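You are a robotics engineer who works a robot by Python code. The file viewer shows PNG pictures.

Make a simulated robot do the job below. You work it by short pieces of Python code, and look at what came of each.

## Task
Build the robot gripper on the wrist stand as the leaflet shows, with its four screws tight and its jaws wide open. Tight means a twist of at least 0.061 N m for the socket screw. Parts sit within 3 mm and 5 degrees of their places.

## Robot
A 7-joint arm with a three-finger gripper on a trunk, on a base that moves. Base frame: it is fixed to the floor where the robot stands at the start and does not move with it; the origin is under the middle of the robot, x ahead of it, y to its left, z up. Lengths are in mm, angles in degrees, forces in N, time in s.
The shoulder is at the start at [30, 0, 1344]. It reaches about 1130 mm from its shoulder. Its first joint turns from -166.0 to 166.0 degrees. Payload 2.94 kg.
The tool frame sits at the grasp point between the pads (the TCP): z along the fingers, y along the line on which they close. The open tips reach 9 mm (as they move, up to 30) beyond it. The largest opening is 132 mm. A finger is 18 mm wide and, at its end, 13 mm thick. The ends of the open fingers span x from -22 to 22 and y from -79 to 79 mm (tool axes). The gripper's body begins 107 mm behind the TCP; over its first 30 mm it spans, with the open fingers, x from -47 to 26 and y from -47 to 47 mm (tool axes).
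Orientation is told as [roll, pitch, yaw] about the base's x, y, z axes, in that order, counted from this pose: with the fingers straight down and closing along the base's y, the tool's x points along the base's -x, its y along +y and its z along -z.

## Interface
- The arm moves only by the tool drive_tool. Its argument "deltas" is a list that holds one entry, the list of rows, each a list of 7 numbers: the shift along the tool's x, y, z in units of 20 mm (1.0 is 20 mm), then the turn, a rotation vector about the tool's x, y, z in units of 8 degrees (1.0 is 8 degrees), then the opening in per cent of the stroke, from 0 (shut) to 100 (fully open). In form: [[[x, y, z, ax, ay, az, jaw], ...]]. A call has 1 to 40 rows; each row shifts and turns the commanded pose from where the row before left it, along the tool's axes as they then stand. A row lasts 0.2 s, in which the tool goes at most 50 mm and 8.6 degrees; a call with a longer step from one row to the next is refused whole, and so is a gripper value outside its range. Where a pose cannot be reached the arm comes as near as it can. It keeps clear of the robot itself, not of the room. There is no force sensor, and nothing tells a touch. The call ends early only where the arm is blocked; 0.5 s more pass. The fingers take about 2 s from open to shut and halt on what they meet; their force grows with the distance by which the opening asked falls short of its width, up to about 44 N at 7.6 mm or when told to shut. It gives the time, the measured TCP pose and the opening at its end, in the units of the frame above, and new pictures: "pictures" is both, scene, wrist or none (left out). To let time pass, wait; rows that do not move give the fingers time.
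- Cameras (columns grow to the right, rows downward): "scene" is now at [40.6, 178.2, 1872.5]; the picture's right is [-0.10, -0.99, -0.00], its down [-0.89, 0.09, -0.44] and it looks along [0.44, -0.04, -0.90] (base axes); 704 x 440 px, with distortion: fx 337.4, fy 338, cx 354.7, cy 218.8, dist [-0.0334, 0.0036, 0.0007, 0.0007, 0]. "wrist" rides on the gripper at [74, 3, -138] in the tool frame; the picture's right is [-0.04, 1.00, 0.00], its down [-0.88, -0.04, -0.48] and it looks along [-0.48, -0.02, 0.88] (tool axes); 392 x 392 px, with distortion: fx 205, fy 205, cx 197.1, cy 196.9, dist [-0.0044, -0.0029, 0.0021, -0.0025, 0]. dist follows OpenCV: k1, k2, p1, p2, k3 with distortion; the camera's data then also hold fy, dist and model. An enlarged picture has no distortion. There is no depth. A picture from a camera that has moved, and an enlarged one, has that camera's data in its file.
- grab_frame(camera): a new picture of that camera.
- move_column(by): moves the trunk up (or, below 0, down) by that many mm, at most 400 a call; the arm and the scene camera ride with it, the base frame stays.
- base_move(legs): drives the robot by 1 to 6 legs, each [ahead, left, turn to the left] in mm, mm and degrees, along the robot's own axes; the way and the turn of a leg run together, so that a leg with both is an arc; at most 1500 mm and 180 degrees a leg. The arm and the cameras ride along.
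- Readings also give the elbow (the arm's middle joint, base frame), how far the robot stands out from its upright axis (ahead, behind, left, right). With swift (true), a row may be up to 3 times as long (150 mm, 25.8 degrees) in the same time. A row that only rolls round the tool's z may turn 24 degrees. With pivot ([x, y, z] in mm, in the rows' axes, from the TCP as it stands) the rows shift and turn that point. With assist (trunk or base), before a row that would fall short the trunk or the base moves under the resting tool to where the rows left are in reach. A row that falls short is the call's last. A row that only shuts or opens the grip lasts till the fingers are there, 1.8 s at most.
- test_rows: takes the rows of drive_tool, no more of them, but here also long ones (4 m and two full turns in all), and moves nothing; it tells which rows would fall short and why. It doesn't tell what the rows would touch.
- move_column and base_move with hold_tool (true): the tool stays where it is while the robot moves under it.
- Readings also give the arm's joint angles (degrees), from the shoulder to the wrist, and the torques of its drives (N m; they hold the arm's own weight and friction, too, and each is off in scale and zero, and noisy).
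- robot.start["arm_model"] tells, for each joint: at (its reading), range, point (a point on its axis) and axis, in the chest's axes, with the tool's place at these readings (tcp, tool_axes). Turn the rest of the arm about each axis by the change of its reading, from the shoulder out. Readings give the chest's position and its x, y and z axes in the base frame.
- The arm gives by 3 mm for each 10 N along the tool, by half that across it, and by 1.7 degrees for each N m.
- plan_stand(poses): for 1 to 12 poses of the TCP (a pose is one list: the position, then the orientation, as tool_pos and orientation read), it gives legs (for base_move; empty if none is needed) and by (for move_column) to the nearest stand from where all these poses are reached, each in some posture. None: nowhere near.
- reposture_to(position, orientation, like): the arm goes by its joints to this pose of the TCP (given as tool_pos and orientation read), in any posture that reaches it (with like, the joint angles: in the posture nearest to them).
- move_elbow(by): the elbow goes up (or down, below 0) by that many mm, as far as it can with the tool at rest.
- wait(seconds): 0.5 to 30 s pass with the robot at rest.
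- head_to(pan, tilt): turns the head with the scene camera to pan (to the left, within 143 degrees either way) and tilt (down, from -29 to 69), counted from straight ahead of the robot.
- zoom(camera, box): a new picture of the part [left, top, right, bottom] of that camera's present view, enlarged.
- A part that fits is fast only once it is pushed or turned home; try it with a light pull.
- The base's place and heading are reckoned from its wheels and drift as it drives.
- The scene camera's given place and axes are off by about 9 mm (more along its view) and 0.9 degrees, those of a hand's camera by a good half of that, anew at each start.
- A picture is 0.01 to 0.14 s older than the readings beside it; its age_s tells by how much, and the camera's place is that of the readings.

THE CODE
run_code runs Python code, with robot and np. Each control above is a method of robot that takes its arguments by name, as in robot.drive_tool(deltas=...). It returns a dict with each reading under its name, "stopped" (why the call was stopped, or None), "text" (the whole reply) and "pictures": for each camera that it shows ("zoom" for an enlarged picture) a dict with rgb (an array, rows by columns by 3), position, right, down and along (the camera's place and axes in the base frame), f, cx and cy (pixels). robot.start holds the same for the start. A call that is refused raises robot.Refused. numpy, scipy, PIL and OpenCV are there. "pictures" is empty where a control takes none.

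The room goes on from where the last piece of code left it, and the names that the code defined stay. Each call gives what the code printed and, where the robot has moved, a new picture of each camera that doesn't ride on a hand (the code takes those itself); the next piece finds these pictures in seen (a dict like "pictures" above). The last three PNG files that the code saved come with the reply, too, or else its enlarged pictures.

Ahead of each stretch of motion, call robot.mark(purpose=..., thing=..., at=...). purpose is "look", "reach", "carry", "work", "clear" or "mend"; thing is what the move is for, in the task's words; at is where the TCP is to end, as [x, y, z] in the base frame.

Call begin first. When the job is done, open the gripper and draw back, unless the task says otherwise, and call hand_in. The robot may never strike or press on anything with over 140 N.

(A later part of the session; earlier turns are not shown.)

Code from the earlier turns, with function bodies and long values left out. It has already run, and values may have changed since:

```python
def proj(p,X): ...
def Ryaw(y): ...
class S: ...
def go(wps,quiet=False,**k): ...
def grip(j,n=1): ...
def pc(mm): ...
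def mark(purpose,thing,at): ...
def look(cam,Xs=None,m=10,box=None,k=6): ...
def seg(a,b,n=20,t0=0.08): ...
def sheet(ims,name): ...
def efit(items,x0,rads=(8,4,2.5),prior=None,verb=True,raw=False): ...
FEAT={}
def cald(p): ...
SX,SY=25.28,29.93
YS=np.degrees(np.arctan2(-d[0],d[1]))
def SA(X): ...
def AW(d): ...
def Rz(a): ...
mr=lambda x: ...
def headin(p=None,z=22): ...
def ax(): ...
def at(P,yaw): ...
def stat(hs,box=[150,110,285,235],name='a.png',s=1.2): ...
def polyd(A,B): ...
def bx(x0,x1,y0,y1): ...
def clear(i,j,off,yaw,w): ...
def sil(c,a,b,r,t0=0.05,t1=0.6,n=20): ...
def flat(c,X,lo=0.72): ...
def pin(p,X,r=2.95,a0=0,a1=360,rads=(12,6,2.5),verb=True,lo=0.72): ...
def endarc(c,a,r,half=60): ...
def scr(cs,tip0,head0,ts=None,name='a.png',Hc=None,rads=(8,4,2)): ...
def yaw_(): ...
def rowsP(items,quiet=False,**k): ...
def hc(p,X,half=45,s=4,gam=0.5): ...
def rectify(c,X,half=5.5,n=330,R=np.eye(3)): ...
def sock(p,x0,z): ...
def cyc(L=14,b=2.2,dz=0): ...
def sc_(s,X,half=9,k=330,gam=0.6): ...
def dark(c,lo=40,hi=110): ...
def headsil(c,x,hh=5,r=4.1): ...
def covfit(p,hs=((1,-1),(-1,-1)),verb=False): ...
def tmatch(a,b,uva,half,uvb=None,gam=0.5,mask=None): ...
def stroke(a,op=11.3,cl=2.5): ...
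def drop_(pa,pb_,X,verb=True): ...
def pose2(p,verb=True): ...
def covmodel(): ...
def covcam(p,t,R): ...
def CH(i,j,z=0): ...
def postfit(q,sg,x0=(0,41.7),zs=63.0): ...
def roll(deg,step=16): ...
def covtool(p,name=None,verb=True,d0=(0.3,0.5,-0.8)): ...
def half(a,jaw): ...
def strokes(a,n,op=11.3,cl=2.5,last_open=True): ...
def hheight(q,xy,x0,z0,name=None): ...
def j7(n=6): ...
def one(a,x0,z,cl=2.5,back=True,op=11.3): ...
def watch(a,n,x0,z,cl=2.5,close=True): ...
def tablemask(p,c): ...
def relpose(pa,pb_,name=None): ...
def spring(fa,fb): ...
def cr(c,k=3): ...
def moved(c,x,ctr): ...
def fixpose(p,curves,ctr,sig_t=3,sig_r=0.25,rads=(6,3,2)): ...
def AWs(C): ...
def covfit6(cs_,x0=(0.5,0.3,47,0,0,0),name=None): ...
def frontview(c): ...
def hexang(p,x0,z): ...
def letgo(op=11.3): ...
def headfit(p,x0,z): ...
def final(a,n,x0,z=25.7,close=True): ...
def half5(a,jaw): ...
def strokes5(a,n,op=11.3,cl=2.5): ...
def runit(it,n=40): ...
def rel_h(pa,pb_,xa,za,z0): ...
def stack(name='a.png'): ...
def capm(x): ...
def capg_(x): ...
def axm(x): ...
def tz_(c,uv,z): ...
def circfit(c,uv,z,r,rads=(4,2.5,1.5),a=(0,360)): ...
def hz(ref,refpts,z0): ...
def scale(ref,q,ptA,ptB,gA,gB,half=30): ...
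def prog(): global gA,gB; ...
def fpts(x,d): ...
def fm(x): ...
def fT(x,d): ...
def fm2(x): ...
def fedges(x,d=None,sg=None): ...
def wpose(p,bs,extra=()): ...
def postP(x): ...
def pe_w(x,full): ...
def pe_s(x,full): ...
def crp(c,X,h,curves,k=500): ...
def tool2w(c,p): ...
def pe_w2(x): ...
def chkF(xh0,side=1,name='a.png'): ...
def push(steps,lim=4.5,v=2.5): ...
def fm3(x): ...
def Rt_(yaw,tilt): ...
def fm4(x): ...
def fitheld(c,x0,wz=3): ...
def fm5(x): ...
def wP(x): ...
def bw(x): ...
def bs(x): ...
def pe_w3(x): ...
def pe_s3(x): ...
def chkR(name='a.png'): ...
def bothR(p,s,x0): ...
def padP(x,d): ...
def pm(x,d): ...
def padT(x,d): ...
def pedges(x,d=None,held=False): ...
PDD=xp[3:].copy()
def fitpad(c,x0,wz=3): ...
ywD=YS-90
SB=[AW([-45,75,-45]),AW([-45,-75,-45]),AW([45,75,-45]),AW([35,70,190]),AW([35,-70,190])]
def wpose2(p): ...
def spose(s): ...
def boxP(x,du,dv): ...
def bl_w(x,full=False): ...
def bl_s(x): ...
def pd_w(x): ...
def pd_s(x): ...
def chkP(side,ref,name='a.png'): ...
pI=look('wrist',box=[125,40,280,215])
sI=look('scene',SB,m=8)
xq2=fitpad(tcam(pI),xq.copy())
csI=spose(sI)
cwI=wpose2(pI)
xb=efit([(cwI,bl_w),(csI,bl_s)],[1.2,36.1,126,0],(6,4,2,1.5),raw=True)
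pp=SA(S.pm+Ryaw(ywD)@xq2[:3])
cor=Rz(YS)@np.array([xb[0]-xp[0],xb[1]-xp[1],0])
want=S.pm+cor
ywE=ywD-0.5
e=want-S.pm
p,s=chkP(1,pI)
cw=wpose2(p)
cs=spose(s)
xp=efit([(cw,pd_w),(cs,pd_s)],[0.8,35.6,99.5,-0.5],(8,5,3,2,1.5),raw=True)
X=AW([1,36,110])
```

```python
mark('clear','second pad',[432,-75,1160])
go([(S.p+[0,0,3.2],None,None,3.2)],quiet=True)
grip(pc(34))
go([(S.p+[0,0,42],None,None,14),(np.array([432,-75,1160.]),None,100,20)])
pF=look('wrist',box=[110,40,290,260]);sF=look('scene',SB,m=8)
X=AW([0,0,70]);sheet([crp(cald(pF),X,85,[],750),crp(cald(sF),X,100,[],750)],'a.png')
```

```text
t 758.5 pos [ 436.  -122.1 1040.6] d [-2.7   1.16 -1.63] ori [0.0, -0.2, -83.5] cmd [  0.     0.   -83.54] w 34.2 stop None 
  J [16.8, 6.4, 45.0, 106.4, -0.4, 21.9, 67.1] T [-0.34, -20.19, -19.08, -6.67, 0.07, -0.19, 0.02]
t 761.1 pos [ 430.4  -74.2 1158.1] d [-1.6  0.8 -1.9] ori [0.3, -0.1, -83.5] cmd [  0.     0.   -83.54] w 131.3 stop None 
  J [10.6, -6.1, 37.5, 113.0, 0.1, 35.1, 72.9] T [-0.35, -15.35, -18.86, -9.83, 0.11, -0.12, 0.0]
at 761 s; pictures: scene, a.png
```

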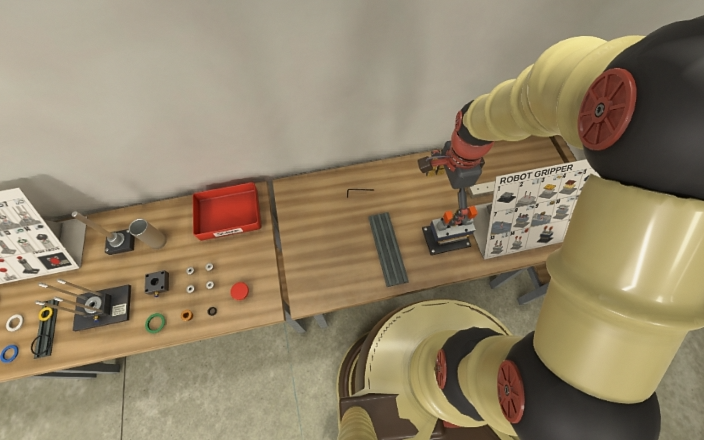

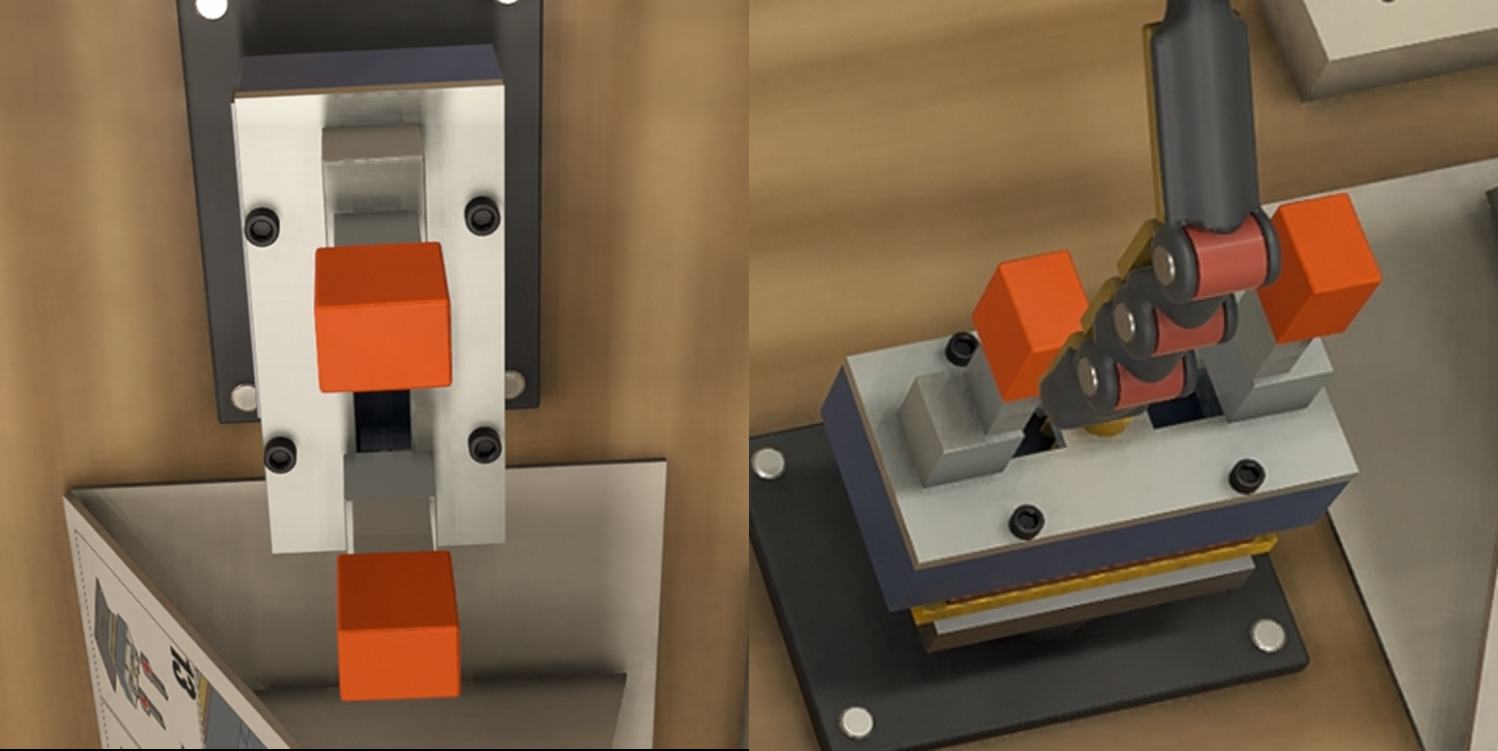

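```python
cw=wpose2(pF);cs=spose(sF)
def pd_f(x):
    P=boxP(x,*PDD[:2]);h=PDD[2]
    return [seg(P(1,1),P(-1,1),14),seg(P(1,1,h),P(-1,1,h),14),seg(P(1,-1,h),P(-1,-1,h),14),seg(P(1,1,h),P(1,-1,h),10),seg(P(-1,1,h),P(-1,-1,h),10)]
def pd_g(x):
    P=boxP(x,*PDD[:2]);h=PDD[2]
    return [seg(P(1,1,h),P(1,-1,h),10),seg(P(1,1,h),P(-1,1,h),10),seg(P(1,-1,h),P(0,-1,h),6)]
xs=[]
for v in (36,-36.7):
    xs.append(efit([(cw,pd_f),(cs,pd_g)],[1.1,v,99.3,-0.4],(6,4,2,1.5),raw=True))
X=AW([0,0,90])
sheet([crp(cw,X,75,pd_f(xs[0])+pd_f(xs[1]),750),crp(cs,X,85,pd_g(xs[0])+pd_g(xs[1]),750)],'a.png')
z=robot.zoom(camera='scene',box=[480,158,600,262])['pictures']['zoom']['rgb']
from PIL import Image
Image.fromarray(z).resize((z.shape[1]*2,z.shape[0]*2),Image.LANCZOS).save('b.png')
```

```text
fit [ 0.02  0.48  1.32  0.16  0.23 -0.02] n 100 med px 0.13
fit [ 0.05  0.19 -0.21  0.   -0.   -0.06] n 96 med px 0.27
fit [ 0.92 34.7  98.93  0.32] n 72 med px 0.16
fit [  1.3  -36.4  100.73  -0.45] n 74 med px 0.16
at 761 s; pictures: a.png, b.png
```

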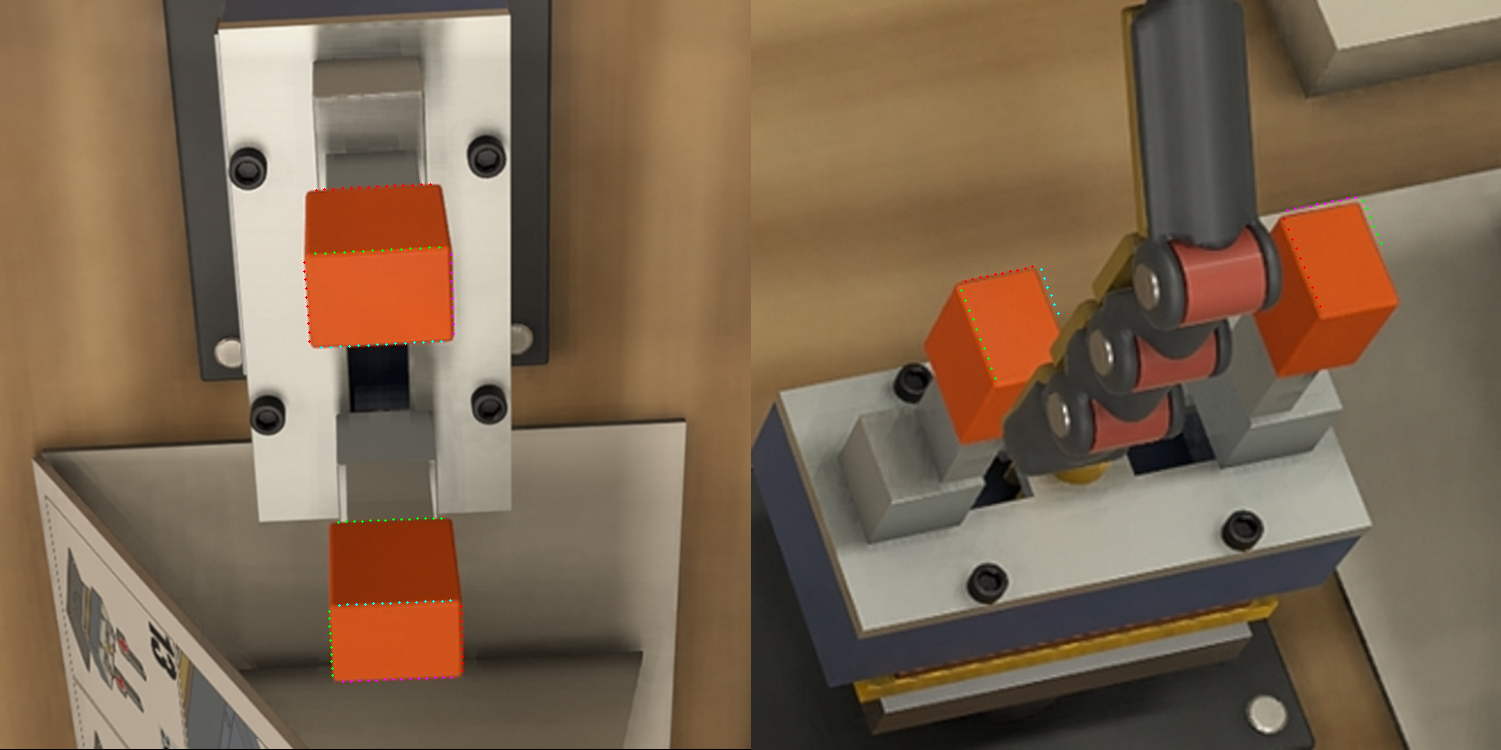

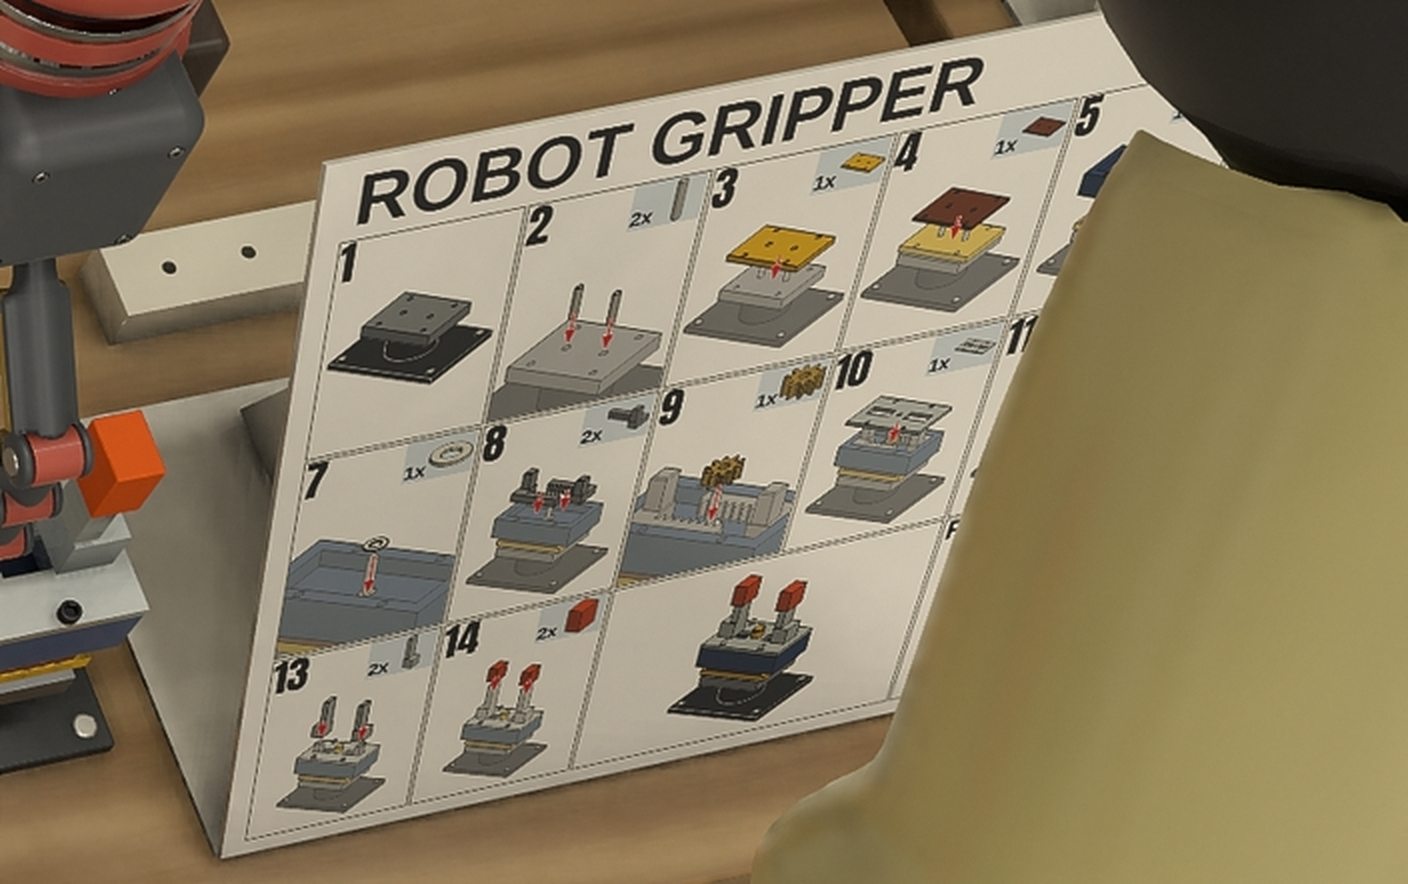

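```python
def blkL(x):
    # x: u, v centre, ztop, du, dv
    o=lambda i,j,z:AW([x[0]+i*x[3]/2,x[1]+j*x[4]/2,z])
    return o
ims=[]
for c in (csI,cs):
    ims.append(crp(c,AW([0,42,58]),26,[],600))
ims.append(crp(cs,AW([0,-42,58]),26,[],600))
sheet(ims,'a.png')
# shift of the left block's outer corners between 'before' and 'now', relative to the screw heads
for nm,X in (('blk top outer front',[-10,52.5,66]),('blk bottom outer front',[-10,52.5,47]),('blk top outer back',[11,52.5,66]),('screw fl',[-25.3,29.9,52]),('screw fr',[-25.3,-29.9,52]),('cover corner',[-30,62,47]),('blk R bottom inner front',[-9.5,-31,47])):
    Xw=AW(X);a=proj(csI,np.array([Xw]))[0];b=proj(cs,np.array([Xw]))[0]
    try:
        m=tmatch(sI,sF,a,16);mmpx=np.linalg.norm(Xw-cs['position'])/cs['f']
        print(nm,((m-b)*mmpx).round(2))
    except Exception as e: print(nm,e)
```

```text
blk top outer front [-0.32  0.09]
blk bottom outer front [-0.19  0.  ]
blk top outer back [-0.19 -0.14]
screw fl [-0.02  0.06]
screw fr [0.01 0.01]
cover corner [-0.07  0.  ]
blk R bottom inner front [ 0.03 -0.  ]
at 761 s; pictures: a.png
```

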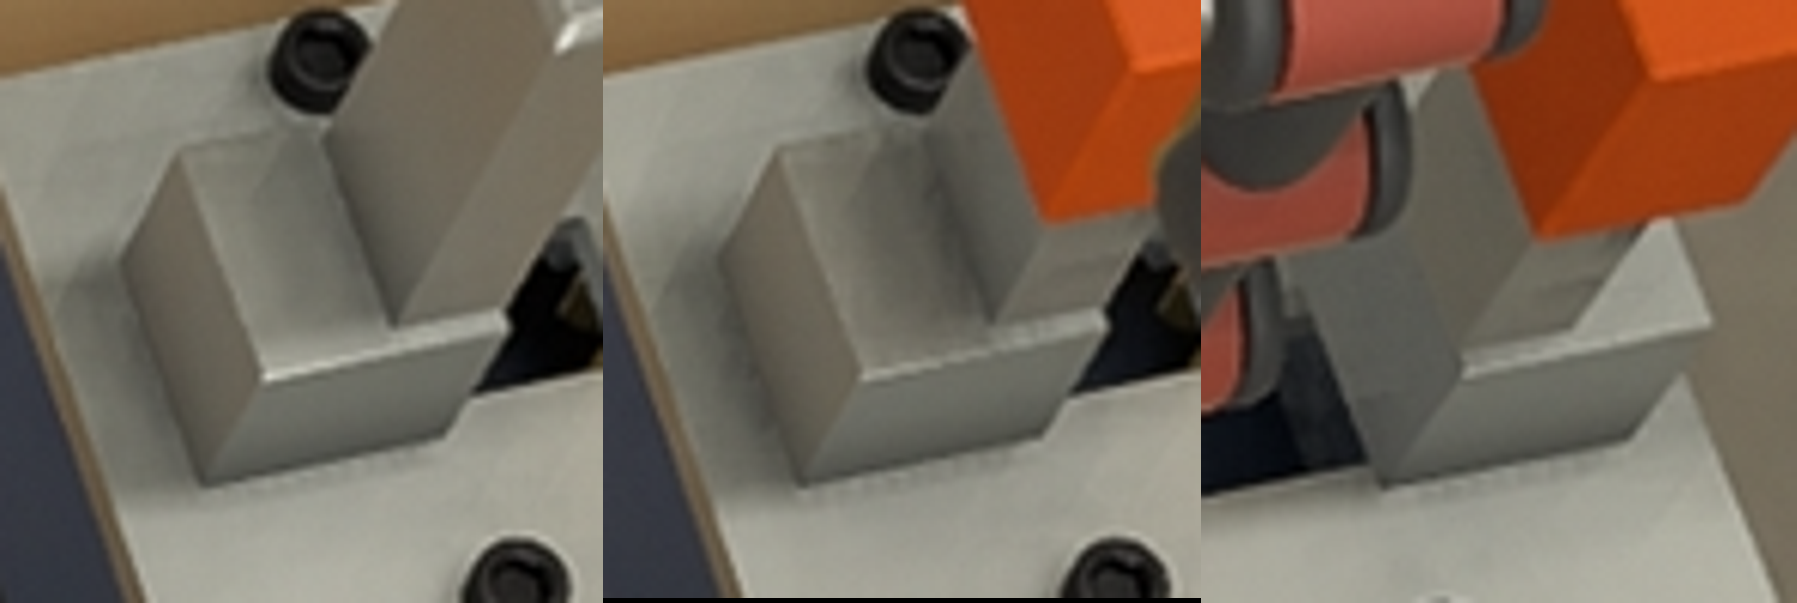

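```python
a=robot.start['pictures']['scene']['rgb'];b=robot.grab_frame(camera='scene')['pictures']['scene']['rgb']
im=np.vstack([a[100:400],b[100:400]])
Image.fromarray(im).resize((1408,1200),Image.LANCZOS).save('a.png')
print(S.pm,S.w)
```

```text
[ 430.4  -74.2 1158.1] 131.3
at 761 s; pictures: a.png
```

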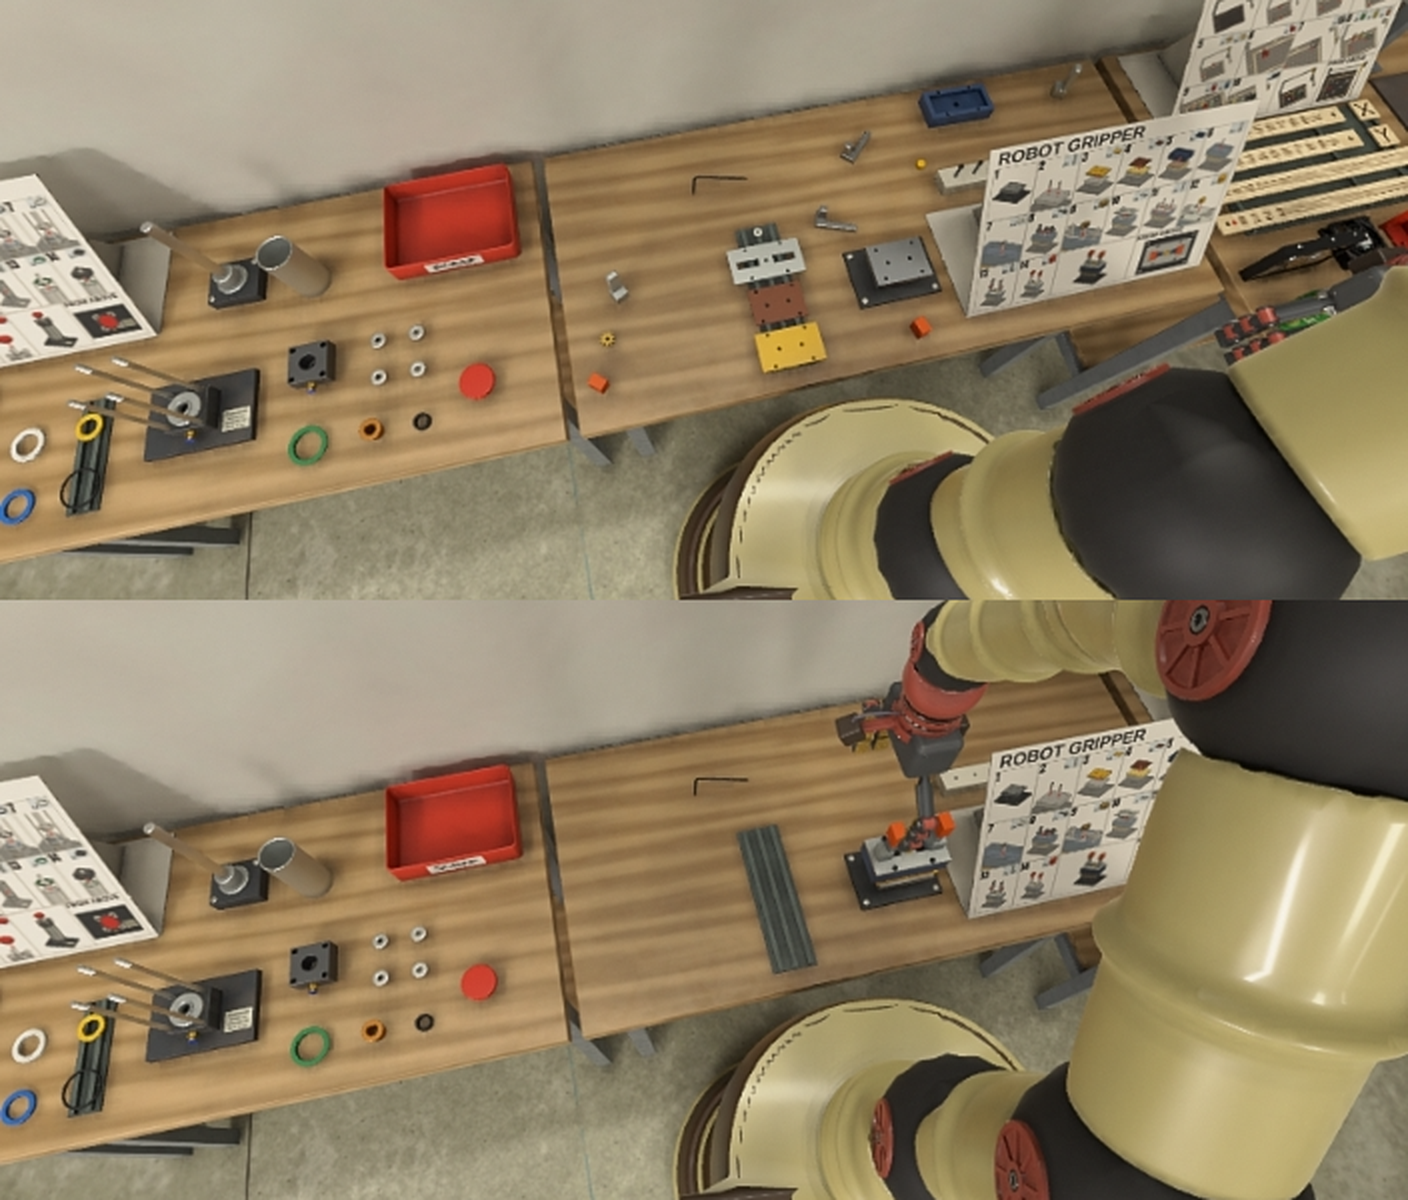

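Request:
hand_in()

```text
Handed in.
```

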